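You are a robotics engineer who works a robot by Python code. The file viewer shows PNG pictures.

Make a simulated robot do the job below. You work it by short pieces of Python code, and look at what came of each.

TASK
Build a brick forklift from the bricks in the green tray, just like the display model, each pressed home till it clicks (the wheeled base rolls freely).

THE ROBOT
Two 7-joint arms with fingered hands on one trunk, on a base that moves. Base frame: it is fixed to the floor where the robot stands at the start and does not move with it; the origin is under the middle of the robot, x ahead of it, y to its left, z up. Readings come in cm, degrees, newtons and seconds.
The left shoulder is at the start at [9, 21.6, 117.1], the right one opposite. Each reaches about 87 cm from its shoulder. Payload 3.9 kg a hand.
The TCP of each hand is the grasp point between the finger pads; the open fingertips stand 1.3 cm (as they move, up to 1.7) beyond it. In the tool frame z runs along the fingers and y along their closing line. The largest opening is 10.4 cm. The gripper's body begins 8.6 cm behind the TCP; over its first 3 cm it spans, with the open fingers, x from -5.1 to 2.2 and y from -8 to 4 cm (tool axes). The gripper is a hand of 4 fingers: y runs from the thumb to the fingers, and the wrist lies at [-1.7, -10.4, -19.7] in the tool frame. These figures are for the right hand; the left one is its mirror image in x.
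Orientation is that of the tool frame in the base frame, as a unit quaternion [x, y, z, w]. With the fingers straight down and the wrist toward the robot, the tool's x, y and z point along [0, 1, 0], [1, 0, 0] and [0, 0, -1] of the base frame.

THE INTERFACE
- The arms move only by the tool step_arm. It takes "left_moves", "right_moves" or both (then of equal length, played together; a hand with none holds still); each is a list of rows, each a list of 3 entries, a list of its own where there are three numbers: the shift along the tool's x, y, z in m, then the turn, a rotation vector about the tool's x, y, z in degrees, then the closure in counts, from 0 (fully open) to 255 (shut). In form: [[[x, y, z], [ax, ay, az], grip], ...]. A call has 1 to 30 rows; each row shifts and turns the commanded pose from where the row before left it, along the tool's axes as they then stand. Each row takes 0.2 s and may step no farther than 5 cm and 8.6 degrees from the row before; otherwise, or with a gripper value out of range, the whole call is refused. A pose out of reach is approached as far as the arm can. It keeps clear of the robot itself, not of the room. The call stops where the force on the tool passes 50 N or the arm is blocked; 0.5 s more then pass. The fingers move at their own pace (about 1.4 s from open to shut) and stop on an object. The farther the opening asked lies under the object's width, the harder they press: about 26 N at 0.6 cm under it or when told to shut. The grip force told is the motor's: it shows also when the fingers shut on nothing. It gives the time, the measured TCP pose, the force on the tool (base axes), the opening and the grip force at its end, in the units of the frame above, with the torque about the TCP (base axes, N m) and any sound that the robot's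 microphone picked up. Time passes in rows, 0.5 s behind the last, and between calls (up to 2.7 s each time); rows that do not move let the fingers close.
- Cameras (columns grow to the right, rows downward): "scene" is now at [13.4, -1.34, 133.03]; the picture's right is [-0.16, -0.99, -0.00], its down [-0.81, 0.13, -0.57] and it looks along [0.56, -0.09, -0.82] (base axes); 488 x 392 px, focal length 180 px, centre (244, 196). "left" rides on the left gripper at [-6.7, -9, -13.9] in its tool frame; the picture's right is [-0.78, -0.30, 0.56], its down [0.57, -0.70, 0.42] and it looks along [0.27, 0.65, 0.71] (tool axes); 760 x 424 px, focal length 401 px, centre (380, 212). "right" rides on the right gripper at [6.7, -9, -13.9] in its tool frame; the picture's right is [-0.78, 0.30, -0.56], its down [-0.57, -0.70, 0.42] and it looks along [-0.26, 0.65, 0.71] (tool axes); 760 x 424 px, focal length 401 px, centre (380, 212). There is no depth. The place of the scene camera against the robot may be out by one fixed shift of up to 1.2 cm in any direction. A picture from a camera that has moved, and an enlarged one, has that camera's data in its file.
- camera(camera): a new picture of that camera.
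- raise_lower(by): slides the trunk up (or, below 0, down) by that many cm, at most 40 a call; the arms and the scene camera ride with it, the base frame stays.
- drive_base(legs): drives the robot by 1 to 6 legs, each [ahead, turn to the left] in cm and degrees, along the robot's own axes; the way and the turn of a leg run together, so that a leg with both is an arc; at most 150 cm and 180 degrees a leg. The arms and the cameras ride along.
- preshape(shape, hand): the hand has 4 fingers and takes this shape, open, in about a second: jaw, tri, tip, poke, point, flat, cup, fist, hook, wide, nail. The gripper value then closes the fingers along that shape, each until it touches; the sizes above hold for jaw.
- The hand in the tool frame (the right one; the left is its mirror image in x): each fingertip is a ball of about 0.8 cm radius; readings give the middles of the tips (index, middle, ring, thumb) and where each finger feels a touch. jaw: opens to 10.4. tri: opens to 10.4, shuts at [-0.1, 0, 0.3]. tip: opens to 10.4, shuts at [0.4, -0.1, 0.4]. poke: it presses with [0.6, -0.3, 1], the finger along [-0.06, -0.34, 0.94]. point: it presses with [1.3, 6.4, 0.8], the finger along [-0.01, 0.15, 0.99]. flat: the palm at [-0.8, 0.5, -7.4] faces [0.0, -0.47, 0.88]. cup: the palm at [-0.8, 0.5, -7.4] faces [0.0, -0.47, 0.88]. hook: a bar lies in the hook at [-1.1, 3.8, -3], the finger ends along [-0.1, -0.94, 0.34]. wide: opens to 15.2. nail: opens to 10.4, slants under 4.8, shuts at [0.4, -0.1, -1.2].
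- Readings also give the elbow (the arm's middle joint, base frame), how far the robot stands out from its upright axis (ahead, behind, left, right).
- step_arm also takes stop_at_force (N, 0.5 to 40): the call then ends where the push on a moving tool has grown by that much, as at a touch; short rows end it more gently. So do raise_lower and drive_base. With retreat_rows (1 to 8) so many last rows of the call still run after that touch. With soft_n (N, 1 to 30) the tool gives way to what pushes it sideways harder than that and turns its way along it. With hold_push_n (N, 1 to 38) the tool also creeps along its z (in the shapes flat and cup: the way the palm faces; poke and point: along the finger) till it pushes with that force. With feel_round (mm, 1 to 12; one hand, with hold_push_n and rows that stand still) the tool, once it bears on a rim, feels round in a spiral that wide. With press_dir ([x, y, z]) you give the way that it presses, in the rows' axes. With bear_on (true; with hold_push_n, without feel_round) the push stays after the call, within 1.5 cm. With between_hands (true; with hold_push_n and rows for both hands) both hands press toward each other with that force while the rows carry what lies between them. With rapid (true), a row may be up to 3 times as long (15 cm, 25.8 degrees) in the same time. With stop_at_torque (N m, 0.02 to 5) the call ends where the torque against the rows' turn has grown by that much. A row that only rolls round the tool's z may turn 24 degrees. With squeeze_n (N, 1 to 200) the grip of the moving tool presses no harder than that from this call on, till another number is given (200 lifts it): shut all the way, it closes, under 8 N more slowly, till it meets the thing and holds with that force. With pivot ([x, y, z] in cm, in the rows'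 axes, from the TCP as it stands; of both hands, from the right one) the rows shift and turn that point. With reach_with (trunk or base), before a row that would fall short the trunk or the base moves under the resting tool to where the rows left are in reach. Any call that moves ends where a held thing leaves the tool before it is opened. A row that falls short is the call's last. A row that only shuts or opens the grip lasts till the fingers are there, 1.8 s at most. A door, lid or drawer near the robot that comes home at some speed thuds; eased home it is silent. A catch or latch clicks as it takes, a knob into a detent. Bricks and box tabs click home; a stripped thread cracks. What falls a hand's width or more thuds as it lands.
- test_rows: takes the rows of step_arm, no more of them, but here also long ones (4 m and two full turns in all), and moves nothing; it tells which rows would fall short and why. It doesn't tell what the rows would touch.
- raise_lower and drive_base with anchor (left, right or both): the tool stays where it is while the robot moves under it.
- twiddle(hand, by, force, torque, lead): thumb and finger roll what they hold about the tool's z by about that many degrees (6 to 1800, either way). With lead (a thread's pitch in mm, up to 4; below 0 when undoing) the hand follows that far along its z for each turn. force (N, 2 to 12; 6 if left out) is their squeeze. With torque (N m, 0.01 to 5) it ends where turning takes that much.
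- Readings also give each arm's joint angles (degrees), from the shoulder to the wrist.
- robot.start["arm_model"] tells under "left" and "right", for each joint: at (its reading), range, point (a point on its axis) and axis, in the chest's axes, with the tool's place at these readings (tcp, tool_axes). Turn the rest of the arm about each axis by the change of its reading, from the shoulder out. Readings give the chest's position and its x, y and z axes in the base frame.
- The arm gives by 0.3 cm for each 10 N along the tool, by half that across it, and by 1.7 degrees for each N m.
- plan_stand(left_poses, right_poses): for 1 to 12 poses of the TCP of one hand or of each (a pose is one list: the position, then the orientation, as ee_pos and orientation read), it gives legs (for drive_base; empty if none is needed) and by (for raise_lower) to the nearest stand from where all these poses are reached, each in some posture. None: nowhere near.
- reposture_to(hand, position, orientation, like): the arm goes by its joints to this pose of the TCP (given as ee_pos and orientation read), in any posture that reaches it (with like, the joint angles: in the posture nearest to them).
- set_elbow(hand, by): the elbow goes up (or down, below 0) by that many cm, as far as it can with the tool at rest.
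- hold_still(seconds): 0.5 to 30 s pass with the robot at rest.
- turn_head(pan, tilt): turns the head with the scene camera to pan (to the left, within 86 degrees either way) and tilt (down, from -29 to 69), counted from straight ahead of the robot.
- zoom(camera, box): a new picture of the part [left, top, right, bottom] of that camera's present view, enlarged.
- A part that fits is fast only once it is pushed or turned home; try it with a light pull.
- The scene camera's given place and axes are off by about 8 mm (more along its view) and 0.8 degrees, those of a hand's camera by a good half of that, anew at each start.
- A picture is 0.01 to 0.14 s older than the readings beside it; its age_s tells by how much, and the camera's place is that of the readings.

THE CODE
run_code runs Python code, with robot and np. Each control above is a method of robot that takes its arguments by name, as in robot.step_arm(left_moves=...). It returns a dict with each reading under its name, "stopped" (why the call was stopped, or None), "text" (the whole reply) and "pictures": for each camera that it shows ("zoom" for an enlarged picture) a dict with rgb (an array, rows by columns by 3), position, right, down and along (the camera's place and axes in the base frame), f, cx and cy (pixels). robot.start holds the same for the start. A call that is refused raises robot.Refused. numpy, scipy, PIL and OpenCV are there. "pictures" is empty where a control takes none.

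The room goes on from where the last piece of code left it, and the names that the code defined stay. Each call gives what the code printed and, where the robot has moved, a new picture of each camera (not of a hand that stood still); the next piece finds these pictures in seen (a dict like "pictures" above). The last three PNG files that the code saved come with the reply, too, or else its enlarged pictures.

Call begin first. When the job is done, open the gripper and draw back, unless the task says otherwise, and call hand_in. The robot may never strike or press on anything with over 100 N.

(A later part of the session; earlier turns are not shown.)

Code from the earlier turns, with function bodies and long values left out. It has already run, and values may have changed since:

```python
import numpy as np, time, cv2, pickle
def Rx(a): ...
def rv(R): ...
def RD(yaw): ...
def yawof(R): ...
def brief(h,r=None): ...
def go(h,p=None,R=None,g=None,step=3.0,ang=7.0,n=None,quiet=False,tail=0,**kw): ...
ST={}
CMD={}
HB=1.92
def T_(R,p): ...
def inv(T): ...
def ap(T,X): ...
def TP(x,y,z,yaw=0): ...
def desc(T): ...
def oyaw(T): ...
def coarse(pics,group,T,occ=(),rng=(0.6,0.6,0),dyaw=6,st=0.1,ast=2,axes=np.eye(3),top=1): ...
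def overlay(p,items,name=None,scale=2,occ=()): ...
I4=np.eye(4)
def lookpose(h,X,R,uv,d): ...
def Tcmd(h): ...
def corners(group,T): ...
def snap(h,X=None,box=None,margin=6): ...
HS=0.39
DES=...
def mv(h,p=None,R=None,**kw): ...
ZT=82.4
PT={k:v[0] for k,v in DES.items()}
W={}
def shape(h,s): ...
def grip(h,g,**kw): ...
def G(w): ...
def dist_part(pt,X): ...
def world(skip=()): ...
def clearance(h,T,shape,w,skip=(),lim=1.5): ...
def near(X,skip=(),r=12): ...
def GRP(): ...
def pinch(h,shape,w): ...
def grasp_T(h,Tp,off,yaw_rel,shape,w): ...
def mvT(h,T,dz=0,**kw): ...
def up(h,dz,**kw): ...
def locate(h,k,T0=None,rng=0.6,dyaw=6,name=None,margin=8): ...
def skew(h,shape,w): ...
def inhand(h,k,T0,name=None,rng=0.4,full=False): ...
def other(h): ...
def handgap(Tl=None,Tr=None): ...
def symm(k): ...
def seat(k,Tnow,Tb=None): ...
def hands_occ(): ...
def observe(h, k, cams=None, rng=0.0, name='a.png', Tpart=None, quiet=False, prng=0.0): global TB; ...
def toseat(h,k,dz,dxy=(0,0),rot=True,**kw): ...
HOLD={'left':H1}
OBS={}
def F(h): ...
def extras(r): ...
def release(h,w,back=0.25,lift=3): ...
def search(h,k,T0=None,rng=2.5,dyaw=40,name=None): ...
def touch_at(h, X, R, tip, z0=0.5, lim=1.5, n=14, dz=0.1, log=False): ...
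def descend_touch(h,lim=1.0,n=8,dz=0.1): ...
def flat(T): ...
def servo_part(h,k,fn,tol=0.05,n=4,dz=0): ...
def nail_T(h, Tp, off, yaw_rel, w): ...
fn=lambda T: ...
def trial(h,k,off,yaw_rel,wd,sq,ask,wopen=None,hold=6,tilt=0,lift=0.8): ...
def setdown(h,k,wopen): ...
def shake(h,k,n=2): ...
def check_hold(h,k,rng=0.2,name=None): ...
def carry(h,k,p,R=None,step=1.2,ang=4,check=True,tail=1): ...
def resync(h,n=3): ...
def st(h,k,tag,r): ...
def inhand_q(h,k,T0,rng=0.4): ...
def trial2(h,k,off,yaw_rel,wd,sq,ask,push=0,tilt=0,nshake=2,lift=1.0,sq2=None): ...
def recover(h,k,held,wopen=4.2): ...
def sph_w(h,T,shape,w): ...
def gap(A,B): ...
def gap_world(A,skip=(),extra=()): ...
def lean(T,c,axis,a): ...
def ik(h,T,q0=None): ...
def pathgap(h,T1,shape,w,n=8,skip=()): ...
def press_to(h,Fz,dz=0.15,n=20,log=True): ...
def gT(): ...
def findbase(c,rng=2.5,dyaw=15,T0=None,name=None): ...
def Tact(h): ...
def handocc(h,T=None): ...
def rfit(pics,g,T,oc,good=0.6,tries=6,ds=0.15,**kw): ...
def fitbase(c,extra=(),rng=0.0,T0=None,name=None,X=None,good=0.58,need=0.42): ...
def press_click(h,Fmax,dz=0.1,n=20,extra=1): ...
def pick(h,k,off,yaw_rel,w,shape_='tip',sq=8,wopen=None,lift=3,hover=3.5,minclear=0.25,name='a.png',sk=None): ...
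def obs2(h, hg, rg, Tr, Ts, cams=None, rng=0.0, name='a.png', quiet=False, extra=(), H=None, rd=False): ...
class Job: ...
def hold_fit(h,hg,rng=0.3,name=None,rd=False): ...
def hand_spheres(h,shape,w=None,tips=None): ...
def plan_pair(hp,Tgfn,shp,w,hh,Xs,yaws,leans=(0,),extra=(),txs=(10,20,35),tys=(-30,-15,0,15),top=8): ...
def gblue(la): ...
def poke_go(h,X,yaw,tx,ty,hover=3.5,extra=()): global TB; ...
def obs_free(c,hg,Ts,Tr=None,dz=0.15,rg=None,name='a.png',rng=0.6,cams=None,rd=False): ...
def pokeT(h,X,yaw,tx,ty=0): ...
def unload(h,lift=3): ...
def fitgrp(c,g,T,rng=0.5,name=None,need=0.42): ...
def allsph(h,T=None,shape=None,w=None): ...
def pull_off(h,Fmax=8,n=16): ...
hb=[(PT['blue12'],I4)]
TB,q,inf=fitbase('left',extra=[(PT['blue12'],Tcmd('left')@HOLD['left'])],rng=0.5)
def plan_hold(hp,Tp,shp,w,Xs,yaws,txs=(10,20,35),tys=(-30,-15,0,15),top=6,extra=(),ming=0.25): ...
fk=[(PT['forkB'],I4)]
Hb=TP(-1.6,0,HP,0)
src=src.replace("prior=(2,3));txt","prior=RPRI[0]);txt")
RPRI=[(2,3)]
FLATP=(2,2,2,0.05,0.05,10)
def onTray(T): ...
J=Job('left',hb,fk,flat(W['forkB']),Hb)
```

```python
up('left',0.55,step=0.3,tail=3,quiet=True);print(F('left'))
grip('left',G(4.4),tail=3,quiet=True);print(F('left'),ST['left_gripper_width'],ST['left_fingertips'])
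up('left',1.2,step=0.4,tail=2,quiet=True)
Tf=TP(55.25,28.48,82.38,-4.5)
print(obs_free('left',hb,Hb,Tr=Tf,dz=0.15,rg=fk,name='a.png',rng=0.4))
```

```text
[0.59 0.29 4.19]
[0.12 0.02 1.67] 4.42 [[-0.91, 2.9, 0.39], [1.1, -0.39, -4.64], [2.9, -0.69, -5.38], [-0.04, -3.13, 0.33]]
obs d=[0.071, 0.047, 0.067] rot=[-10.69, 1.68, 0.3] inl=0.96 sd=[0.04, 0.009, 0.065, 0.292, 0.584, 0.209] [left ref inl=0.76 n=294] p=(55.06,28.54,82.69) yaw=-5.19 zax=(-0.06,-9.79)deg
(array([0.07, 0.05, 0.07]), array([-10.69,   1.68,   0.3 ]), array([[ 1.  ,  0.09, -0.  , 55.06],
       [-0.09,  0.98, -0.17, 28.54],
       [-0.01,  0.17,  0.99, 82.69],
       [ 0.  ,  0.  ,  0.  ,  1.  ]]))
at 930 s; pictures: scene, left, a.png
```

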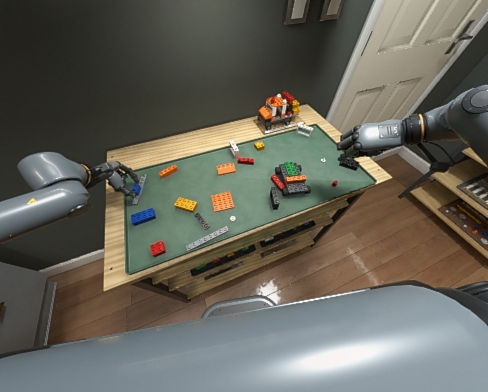

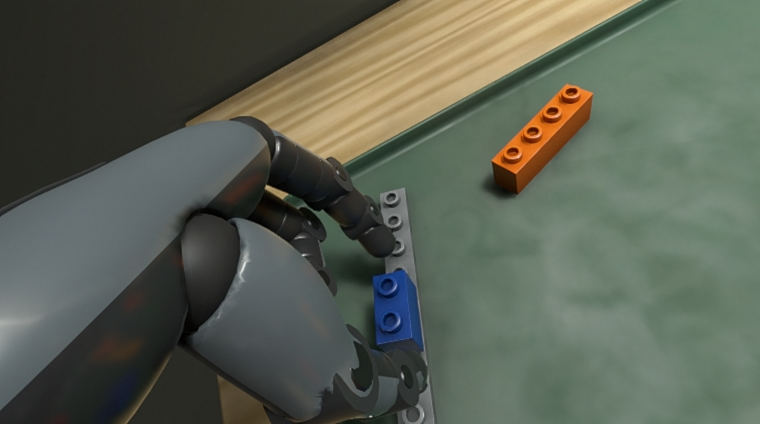

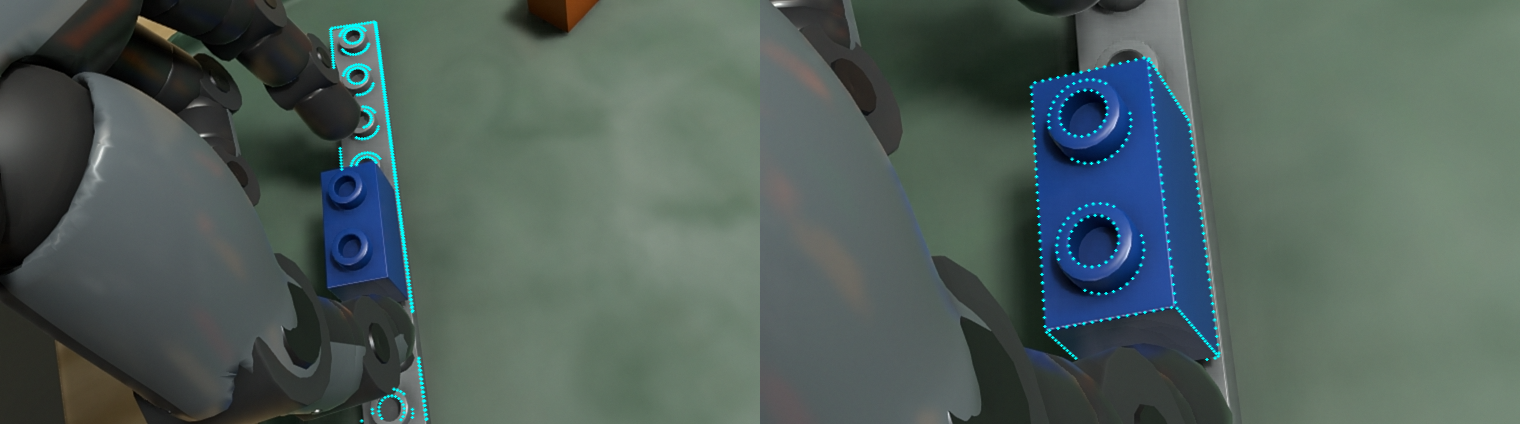

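```python
Tbl=OBS['Tr']@OBS['T'];print(desc(Tbl))
def gpose(h,Tp,zb,yaw_rel,w,la=0,axis=None,off=(0,0),sk=None):
    sk=skew(h,'tip',w-0.6) if sk is None else sk
    T=grasp_T(h,Tp,[off[0],off[1],zb],yaw_rel+sk,'tip',w)
    if la: T=lean(T,ap(Tp,[off[0],off[1],zb]),Tp[:3,:3]@(axis if axis is not None else [1,0,0]),la)
    return T
Tg=gpose('left',flat(Tbl),1.65,0,3.14,la=-15);print(np.round(inv(Tg)@flat(Tbl),2),yawof(Tg[:3,:3]),np.round(Tg[:3,3]-CMD['left'][0],2),np.round(rv(Tg[:3,:3]@CMD['left'][1].T),1))
r=mvT('left',Tg,step=0.4,tail=2,stop_at_force=3,quiet=True)
HOLD['left']=inv(Tcmd('left'))@Tbl
grip('left',255,squeeze_n=7,tail=4,quiet=True);print(ST['left_gripper_width'],F('left'),ST['left_fingertips'])
r=press_click('left',9,dz=0.1,n=12)
hold_fit('left',hb,name='a.png')
```

```text
p=(53.54,28.60,83.41) yaw=-4.77 zax=(2.55,0.67)deg
[[-0.2   0.95 -0.25 -0.03]
 [ 0.98  0.2  -0.05  0.04]
 [ 0.   -0.26 -0.97  1.94]
 [ 0.    0.    0.    1.  ]] 6.633838828370838 [-0.19  0.02 -0.48] [ 0.4  0.2 -3.4]
1.89 [ 0.46 -0.17  0.72] [[-0.81, 1.43, 0.39], [1.12, -0.46, -5.33], [3.02, -0.7, -6.04], [0.26, -2.21, 0.24]]
Fz [0.1, 0.7, 1.2, 1.4, 2.2, 2.3, 2.8, 4.7, 7.1, 7.1, 8.3, 10.6] last F [-1.11  1.11 10.61] M [0.0, 0.19, -0.05] []
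hold p=(53.23,28.58,82.94) yaw=-9.38 zax=(1.72,0.45)deg tool [-0.2  -0.31  1.25] 0.97 w 1.88
at 945 s; pictures: scene, left, a.png
```

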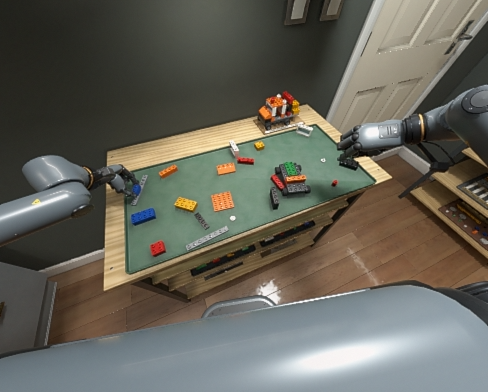

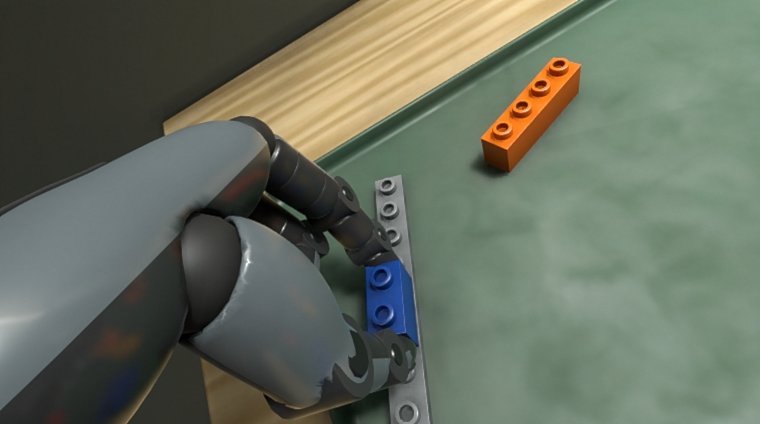

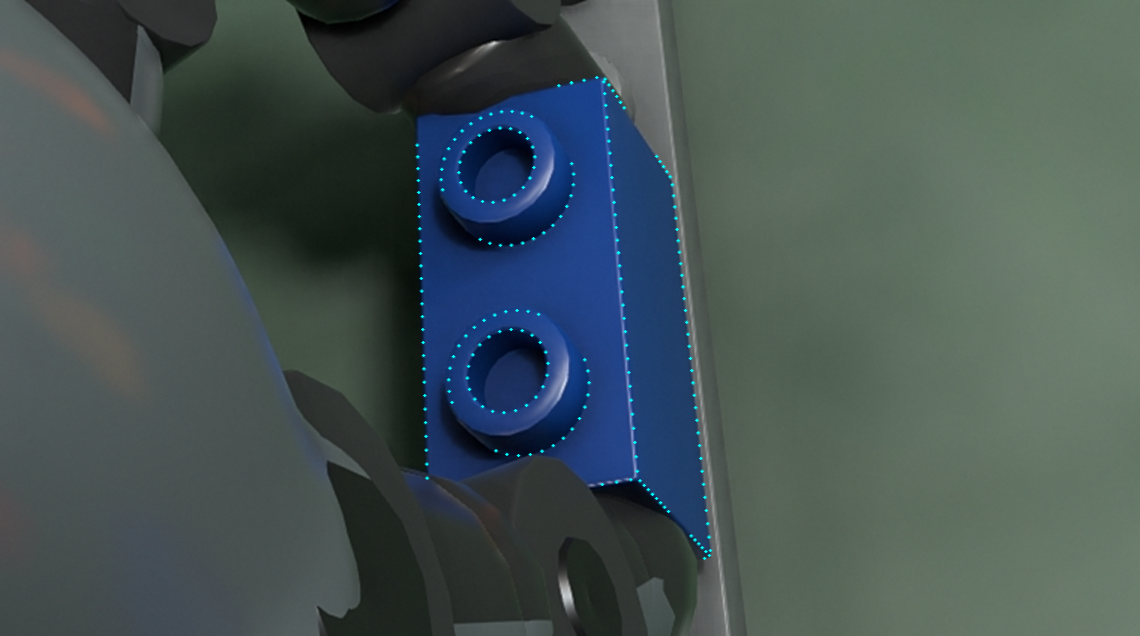

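```python
up('left',0.5,step=0.3,tail=2,quiet=True);print(F('left'))
grip('left',G(4.6),tail=3,quiet=True)
up('left',3,step=0.6,tail=1,quiet=True)
X=np.array([54.5,28.5,83.5]);R=RD(0)
p=lookpose('left',X,R,(520,230),21);print(p)
mv('left',p,R,tail=2,quiet=True)
def fit_on_tray(c,g,T,rng=0.6,dyaw=6,oc=(),z=None,name=None,zs=0.03):
    T=TP(T[0,3],T[1,3],ZT-0.02 if z is None else z,oyaw(T))
    q=snap(c,corners(g,T),margin=10);oc=[handocc(c,Tcmd(c))]+list(oc)
    if rng: T=coarse([q],g,T,oc,rng=(rng,rng,0),dyaw=dyaw,ast=1.5)
    T,inf=rfit([q],g,T,oc,good=0.65,tries=3,ds=0.12,prior=(2,2,zs,0.05,0.05,10))
    print('tray fit',desc(T),inf['inl'],inf['n'])
    if name: overlay(q,[(g,T)],name,scale=1.5,occ=oc)
    return T,q
Tf=TP(55.0,28.4,82.38,-8)
Tf,q=fit_on_tray('left',fk,Tf,oc=[(PT['blue12'],Tf@Hb)],name='b.png',zs=0.3)
RPRI[0]=(2,2,0.3,0.05,0.05,10)
Hx=inv(Tcmd('left'))@Tf@TP(0,0,0.25)@Hb
print(obs2('left',hb,fk,Tf,Hb,H=Hx)[:2])
```

```text
[-0.2   0.16  5.33]
[52.77 34.98 88.02]
tray fit p=(54.88,28.25,82.49) yaw=-8.75 zax=(0.01,-0.01)deg 0.78 555
obs d=[-0.017, -0.01, 0.267] rot=[-3.32, 2.09, 0.5] inl=0.94 sd=[0.032, 0.008, 0.056, 0.258, 0.431, 0.186] [left ref inl=0.8 n=439] p=(54.89,28.25,82.48) yaw=-8.74 zax=(0.01,-0.01)deg
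(array([-0.02, -0.01,  0.27]), array([-3.32,  2.09,  0.5 ]))
at 951 s; pictures: scene, left, b.png, a.png
```

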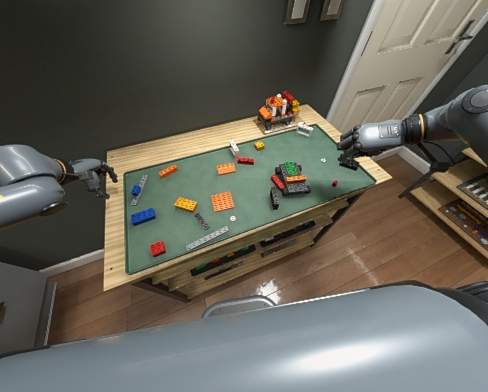

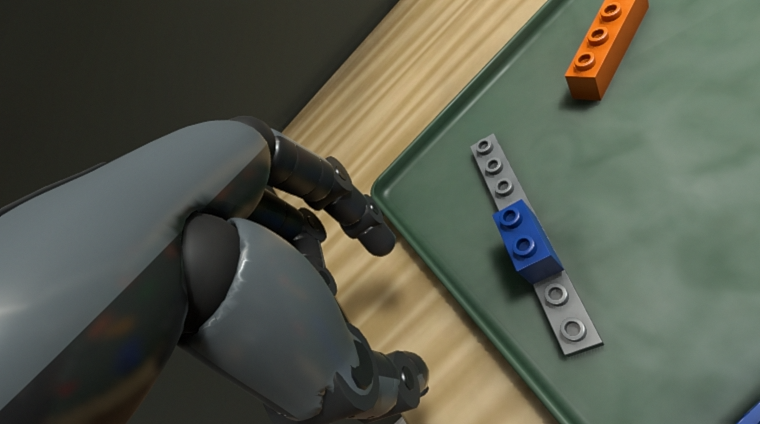

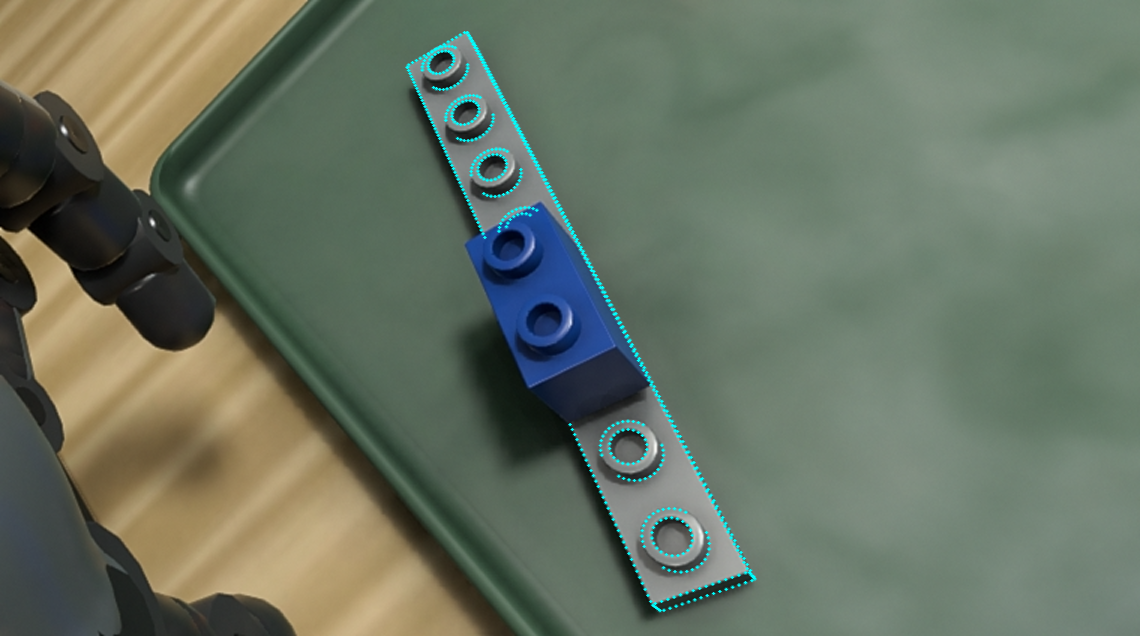

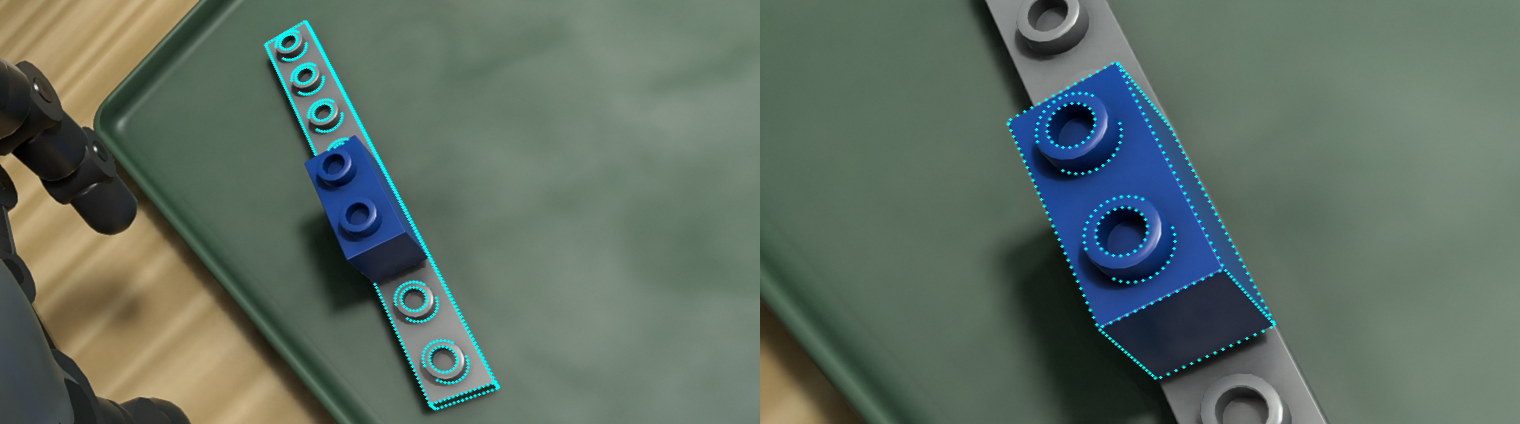

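```python
Tf=OBS['Tr'];Tbl=Tf@OBS['T']
def to_poke(h):
    shape(h,'poke');go(h,quiet=True,tail=2);print(h,'poke tips',ST[h+'_fingertips'][0],ST[h+'_fingertips'][3])
up('left',3,quiet=True)
to_poke('left')
X=ap(Tbl,[0,0,HB+HS-0.05])
T=pokeT('left',X,-9,10,0)
mvT('left',T,2.0,tail=2,quiet=True)
print(ST['left_fingertips'])
Tb2=fitgrp('left',hb,Tbl,rng=0.5,name='a.png')
```

```text
left poke tips [-0.72, -0.1, 0.29] [-0.75, -0.54, -3.75]
[[-0.72, -0.1, 0.29], [1.1, -0.38, -4.49], [2.96, -0.72, -5.43], [-0.69, -0.49, -3.91]]
fit left p=(53.27,28.49,83.35) yaw=-8.30 zax=(2.43,2.75)deg 0.92 190
at 955 s; pictures: scene, left, a.png
```

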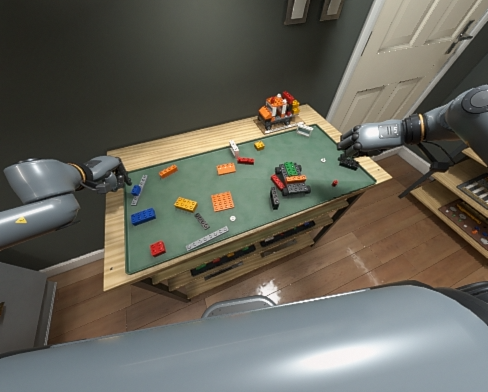

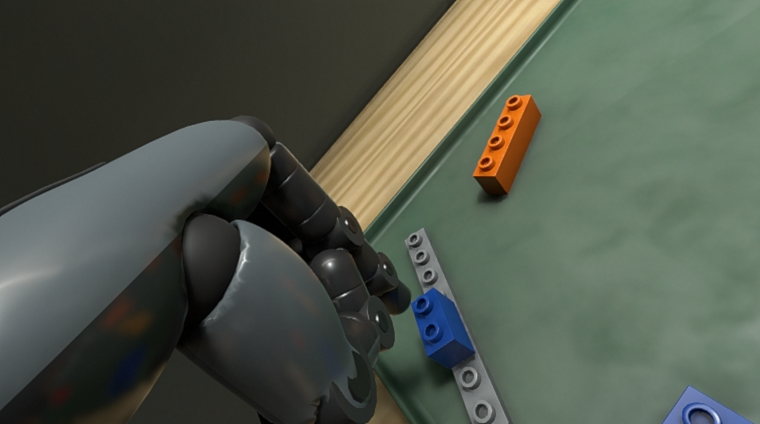

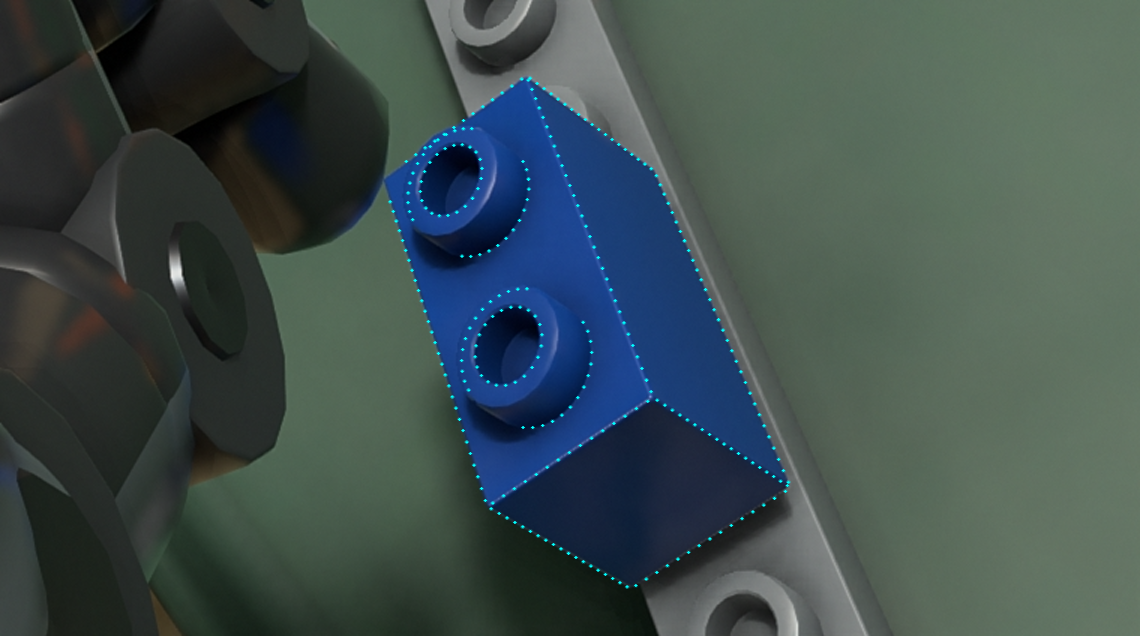

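```python
X=ap(flat(Tb2),[0,-0.03,HB+HS])
T=pokeT('left',X,-9,10,0);print(np.round(inv(T)@np.r_[X,1],2))
mvT('left',T,0.25,tail=2,step=0.5,quiet=True,stop_at_force=3)
r=press_click('left',10,dz=0.12,n=14)
print(ST['left_fingertips'][0],ST.get('left_touch'))
unload('left',lift=2)
print(obs_free('left',hb,Hb,Tr=Tf,dz=0.0,rg=fk,name='a.png',rng=0.4)[:2])
```

```text
[-0.62  0.2   1.24  1.  ]
Fz [-0.2, -0.1, 1.1, 3.5, 4.2, 3.1, 0.4, 1.4] last F [-0.23 -0.04  1.44] M [-0.02, -0.03, -0.05] [(6, {'heard': 'click'})]
[-0.74, -0.06, 0.28] [[-0.77, -0.1, 0.7], None, None, None]
obs d=[-0.046, -0.003, 0.018] rot=[-0.52, 0.33, 0.2] inl=0.94 sd=[0.071, 0.044, 0.077, 0.564, 0.66, 0.326] [left ref inl=0.78 n=406] p=(54.97,28.04,82.55) yaw=-12.01 zax=(-0.01,-0.65)deg
(array([-0.05, -0.  ,  0.02]), array([-0.52,  0.33,  0.2 ]))
at 967 s; pictures: scene, left, a.png
```

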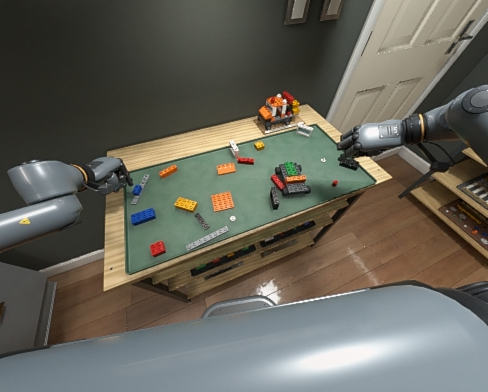

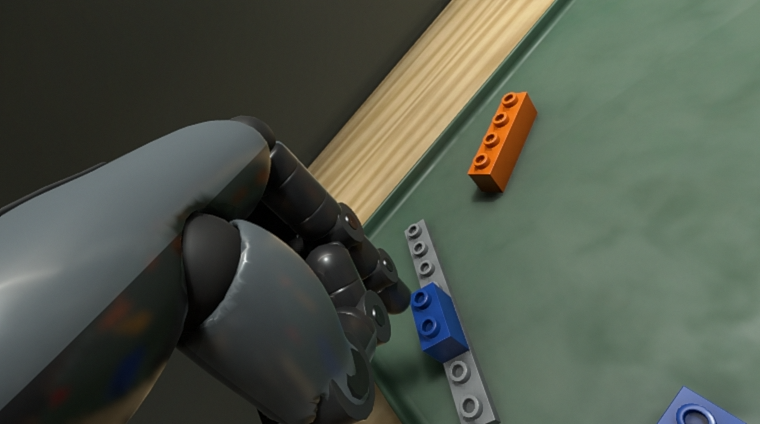

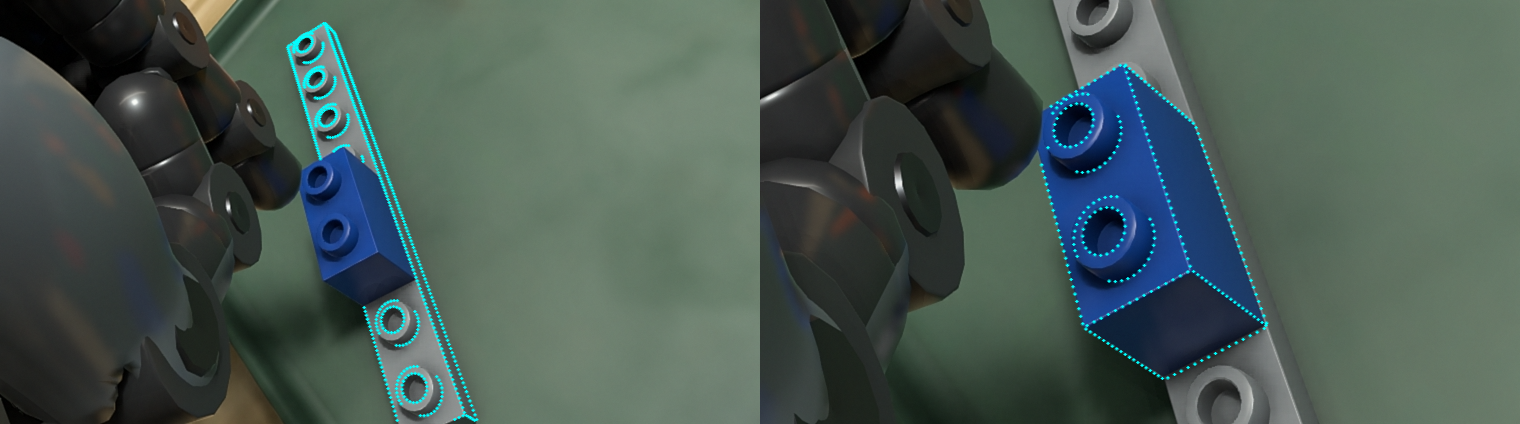

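```python
Tf=flat(OBS['Tr']);cg=[(PT['forkB'],I4),(PT['blue12'],Hb)]
up('left',2,quiet=True)
shape('left','tip');grip('left',G(4.5),tail=2,quiet=True)
def pick_grp(h,g,T,fn,sq=7,wopen=4.5,hover=2.2,lift=3,name='a.png',oc=(),rng=0.5,ontray=True):
    Tg=fn(T);z=max(CMD[h][0][2],Tg[2,3]+hover)
    mv(h,[*Tg[:2,3],z],Tg[:3,:3],g=G(wopen),quiet=True)
    mvT(h,Tg,hover,quiet=True,tail=2)
    T,q=fit_on_tray(h,g,T,rng=rng,oc=oc,zs=0.3,z=T[2,3]);Tg=fn(T)
    mvT(h,Tg,0.9,quiet=True,tail=2,step=0.7)
    T,q=fit_on_tray(h,g,T,rng=0.2,dyaw=1.5,oc=oc,zs=0.3,z=T[2,3]);Tg=fn(T)
    r=mvT(h,Tg,0,step=0.5,tail=2,stop_at_force=3,quiet=True);assert not r['stopped']
    HOLD[h]=inv(Tcmd(h))@T
    r=grip(h,255,squeeze_n=sq,tail=4,quiet=True);print('closed w',ST[h+'_gripper_width'],'gf',ST[h+'_grasp_force'],F(h),ST[h+'_fingertips'][::3])
    r=up(h,1.0,step=0.4,tail=2,quiet=True)
    hold_fit(h,g,rng=0.4,name=name)
    if lift>1: up(h,lift-1,step=1,quiet=True)
pick_grp('left',cg,Tf,lambda T:gpose('left',T@Hb,1.45,0,3.14,la=-15,sk=13))
print(np.round(HOLD['left']@Hb,2))
```

```text
tray fit p=(55.19,28.03,82.39) yaw=-12.15 zax=(0.01,0.00)deg 0.87 636
tray fit p=(55.15,28.02,82.43) yaw=-12.31 zax=(0.01,0.00)deg 0.85 603
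closed w 1.47 gf 7.0 [ 0.23 -0.11  1.09] [[-0.85, 1.36, 0.54], [0.17, -2.23, 0.32]]
hold p=(54.81,28.07,83.43) yaw=-14.85 zax=(1.40,-0.12)deg tool [-0.23  1.29  2.38] 0.71 w 1.44
[[-0.26  0.93 -0.25  0.02]
 [ 0.96  0.26 -0.03 -0.28]
 [ 0.03 -0.25 -0.97  1.7 ]
 [ 0.    0.    0.    1.  ]]
at 979 s; pictures: scene, left, a.png
```

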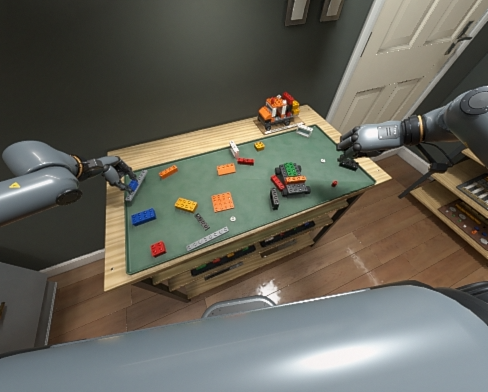

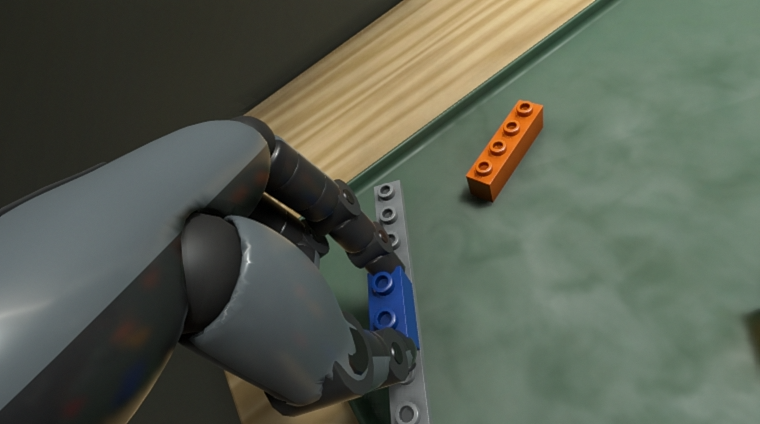

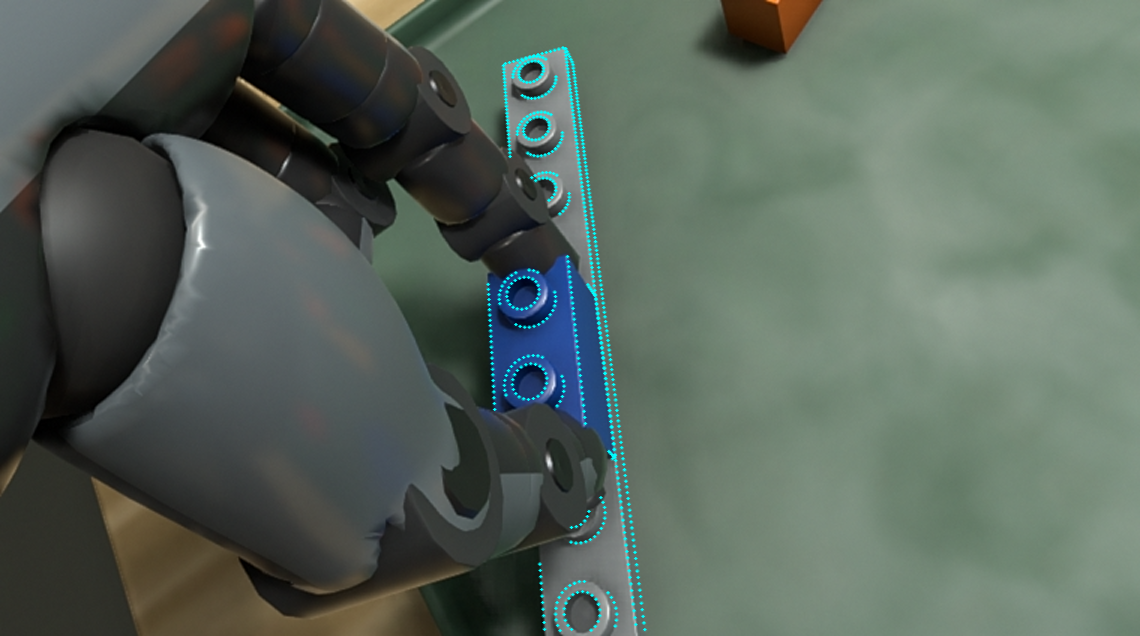

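```python
up('left',-1.8,step=0.6,quiet=True)
grip('left',255,squeeze_n=4.5,tail=5,quiet=True);print(ST['left_gripper_width'],ST['left_grasp_force'],ST['left_fingertips'][::3],ST.get('left_touch'))
hold_fit('left',cg,rng=0.2,name='a.png')
```

```text
1.45 4.3 [[-0.8, 1.36, 0.48], [0.14, -2.15, 0.26]] [[-0.71, 1.26, 0.41], None, None, [0.16, -1.94, 0.27]]
hold p=(54.82,28.07,83.62) yaw=-15.34 zax=(1.36,-0.22)deg tool [-0.22  1.29  2.38] 0.74 w 1.45
at 981 s; pictures: scene, left, a.png
```

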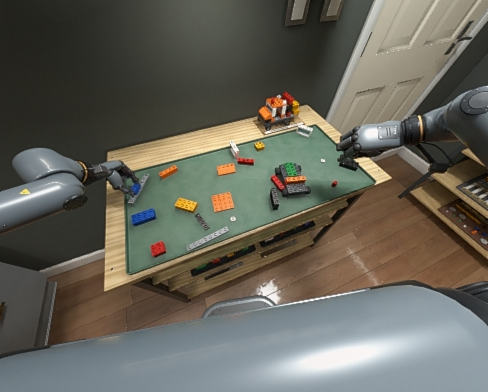

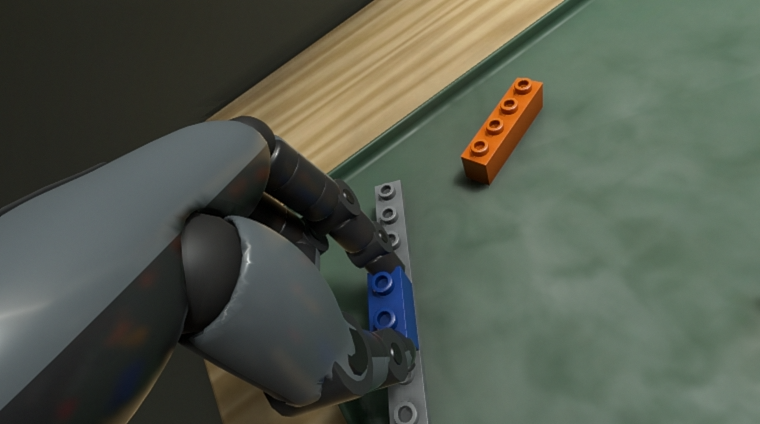

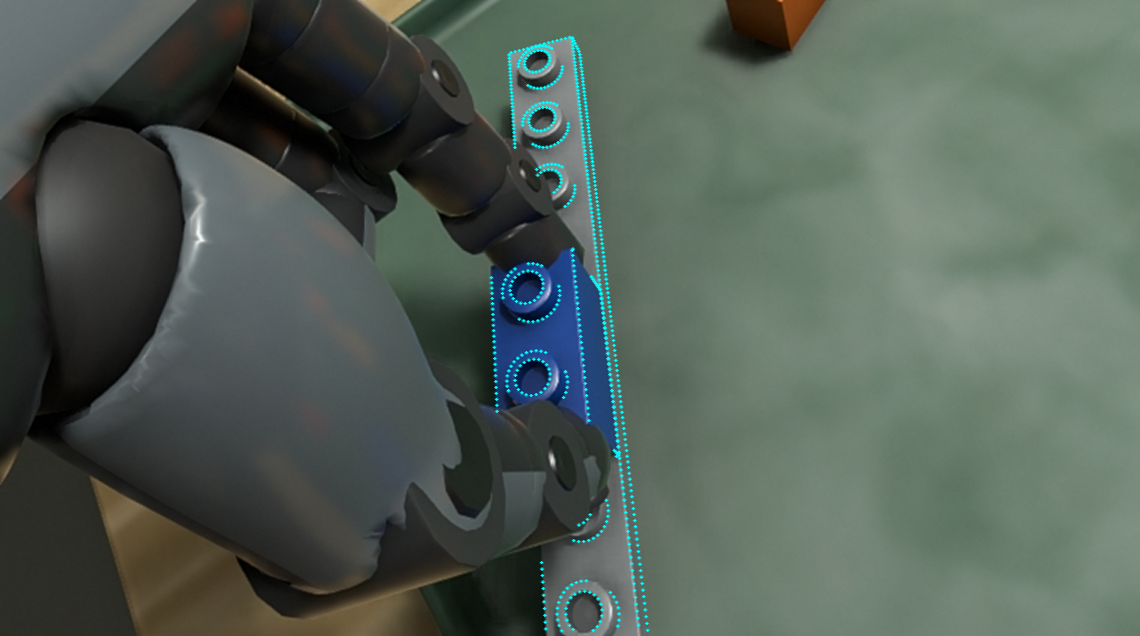

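```python
grip('left',255,squeeze_n=6,quiet=True)
up('left',8,step=1.5,quiet=True)
RPRI[0]=(2,3)
J=Job('left',cg,GRP(),flat(TB),DES['forkB'][1],syms=(0,))
T=J.target(4.0,(0,0.3))
mv('left',[*T[:2,3],CMD['left'][0][2]],T[:3,:3],step=2.5,quiet=True)
J.to(4.0,(0,0.3));resync('left')
hold_fit('left',cg,rng=0.3)
J.obs(rng=0.8,name='a.png')
```

```text
resync left [-0.03  0.04 -0.24] [-0.2  -0.05  0.08]
hold p=(55.45,-21.79,89.76) yaw=-0.76 zax=(0.05,0.58)deg tool [-0.21  1.35  2.42] 0.82 w 1.39
obs d=[0.055, 0.334, 4.257] rot=[-0.59, 0.13, 0.31] inl=0.83 sd=[0.017, 0.008, 0.03, 0.16, 0.156, 0.057] [left ref inl=0.88 n=849] p=(50.56,-24.43,85.48) yaw=-1.08 zax=(-0.12,0.01)deg
at 992 s; pictures: scene, left, a.png
```

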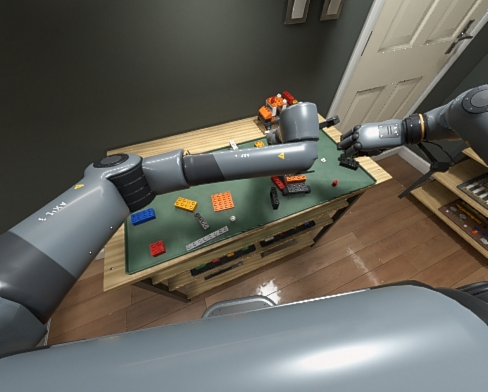

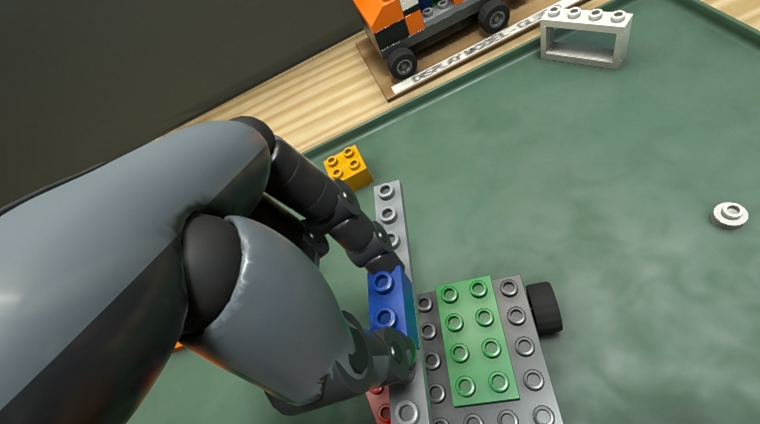

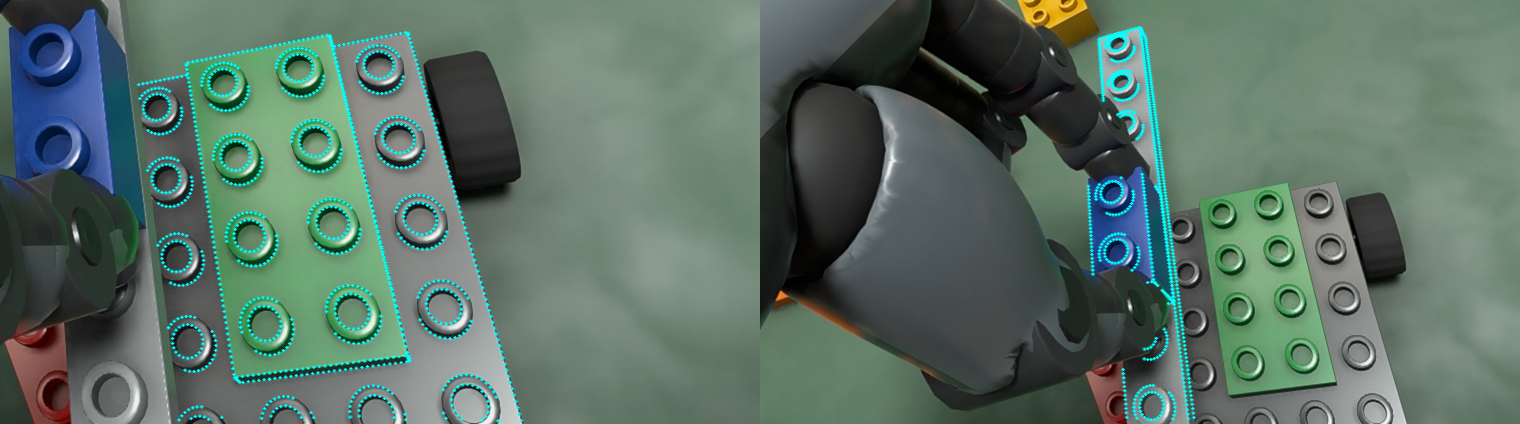

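```python
X=ap(TB,[4,1.5,1]);R=RD(75)@Rx(-10)
p=lookpose('right',X,R,(250,230),24);print(p, handgap(None,T_(R,p)))
mv('right',p,R,quiet=True,tail=2);resync('right')
J.to(2.3,(0.2,0.15))
J.obs(cams=['left','right'],name='a.png')
```

```text
[ 58.97 -28.7   92.38] 5.1
resync right [ 0.03  0.1  -0.2 ] [-0.28 -0.02 -0.11]
obs d=[0.197, 0.209, 2.272] rot=[0.02, -0.17, -0.17] inl=0.79 sd=[0.004, 0.004, 0.006, 0.133, 0.071, 0.048] [left ref inl=0.89 n=783] [right ref inl=0.87 n=1682] p=(50.56,-24.51,85.53) yaw=-0.91 zax=(0.12,-0.00)deg
at 998 s; pictures: scene, right, left, a.png
```

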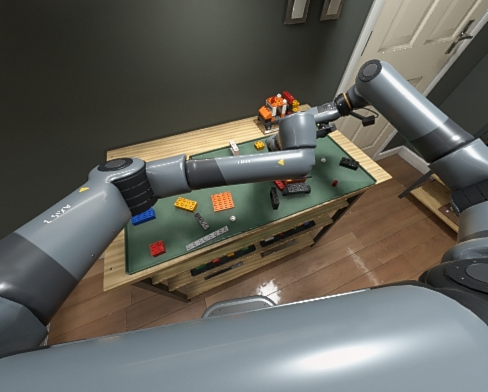

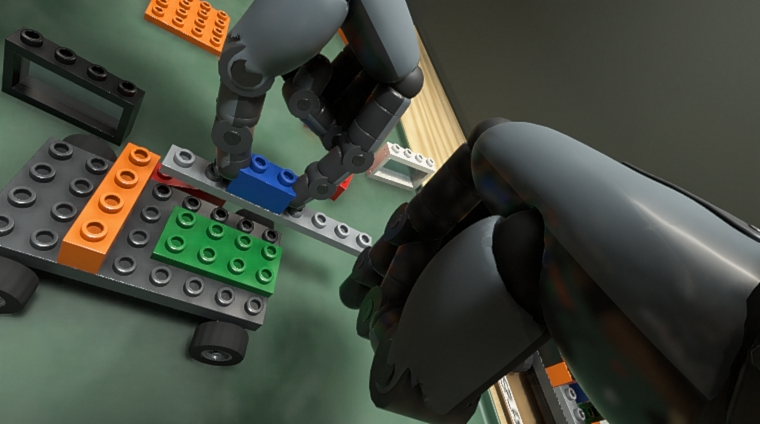

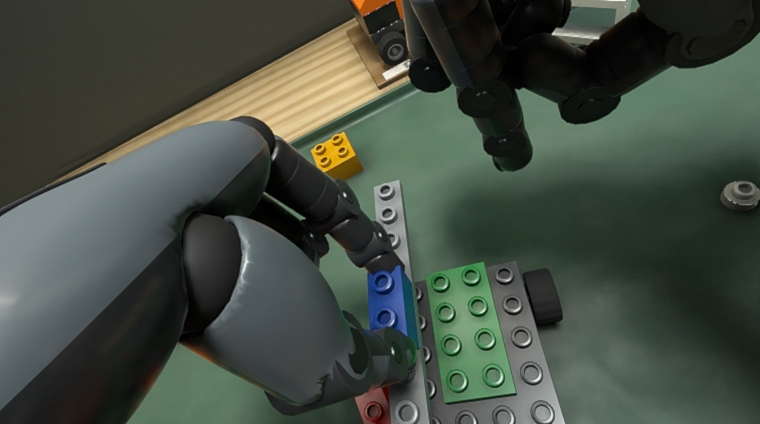

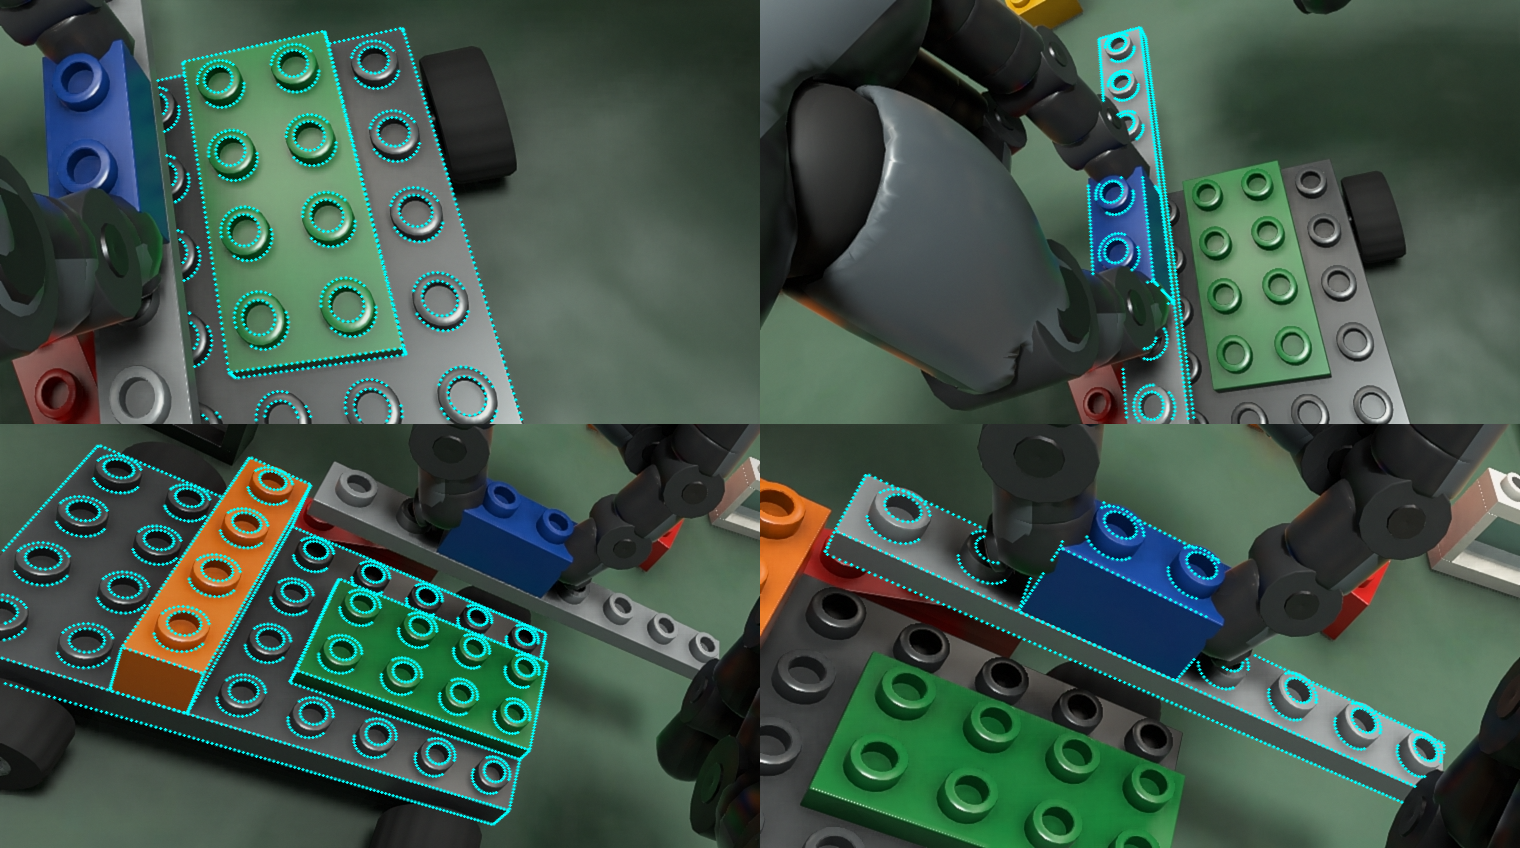

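```python
C2=['left','right']
J.to(0.9,(0.1,0.1),rot=False,step=0.4);J.obs(cams=C2)
J.to(0.52,(0.06,0.06),rot=np.abs(J.a).max()>0.4,step=0.3);J.obs(cams=C2)
J.align(0.5,(0.01,0.01),tol=0.04,cams=C2,name='a.png');print(F('left'))
```

```text
obs d=[0.083, -0.048, 0.858] rot=[0.15, -0.18, -0.21] inl=0.81 sd=[0.004, 0.005, 0.007, 0.137, 0.077, 0.052] [left ref inl=0.88 n=754] [right ref inl=0.87 n=1499] p=(50.60,-24.35,85.52) yaw=-0.93 zax=(0.05,0.12)deg
obs d=[0.056, 0.025, 0.551] rot=[0.14, -0.12, -0.14] inl=0.8 sd=[0.004, 0.005, 0.007, 0.142, 0.074, 0.051] [left ref inl=0.87 n=764] [right ref inl=0.88 n=1483] p=(50.59,-24.32,85.52) yaw=-0.96 zax=(0.06,0.18)deg
obs d=[0.086, 0.109, 0.527] rot=[0.13, -0.12, -0.14] inl=0.81 sd=[0.004, 0.005, 0.007, 0.132, 0.073, 0.049] [left ref inl=0.87 n=760] [right ref inl=0.88 n=1481] p=(50.52,-24.42,85.50) yaw=-0.94 zax=(0.09,0.13)deg
obs d=[-0.012, 0.002, 0.49] rot=[0.11, -0.08, -0.12] inl=0.77 sd=[0.005, 0.005, 0.007, 0.144, 0.075, 0.051] [left ref inl=0.88 n=768] [right ref inl=0.89 n=1422] p=(50.54,-24.41,85.50) yaw=-0.96 zax=(0.01,0.24)deg
[-0.21 -0.01 -0.34]
at 1002 s; pictures: scene, left, a.png
```

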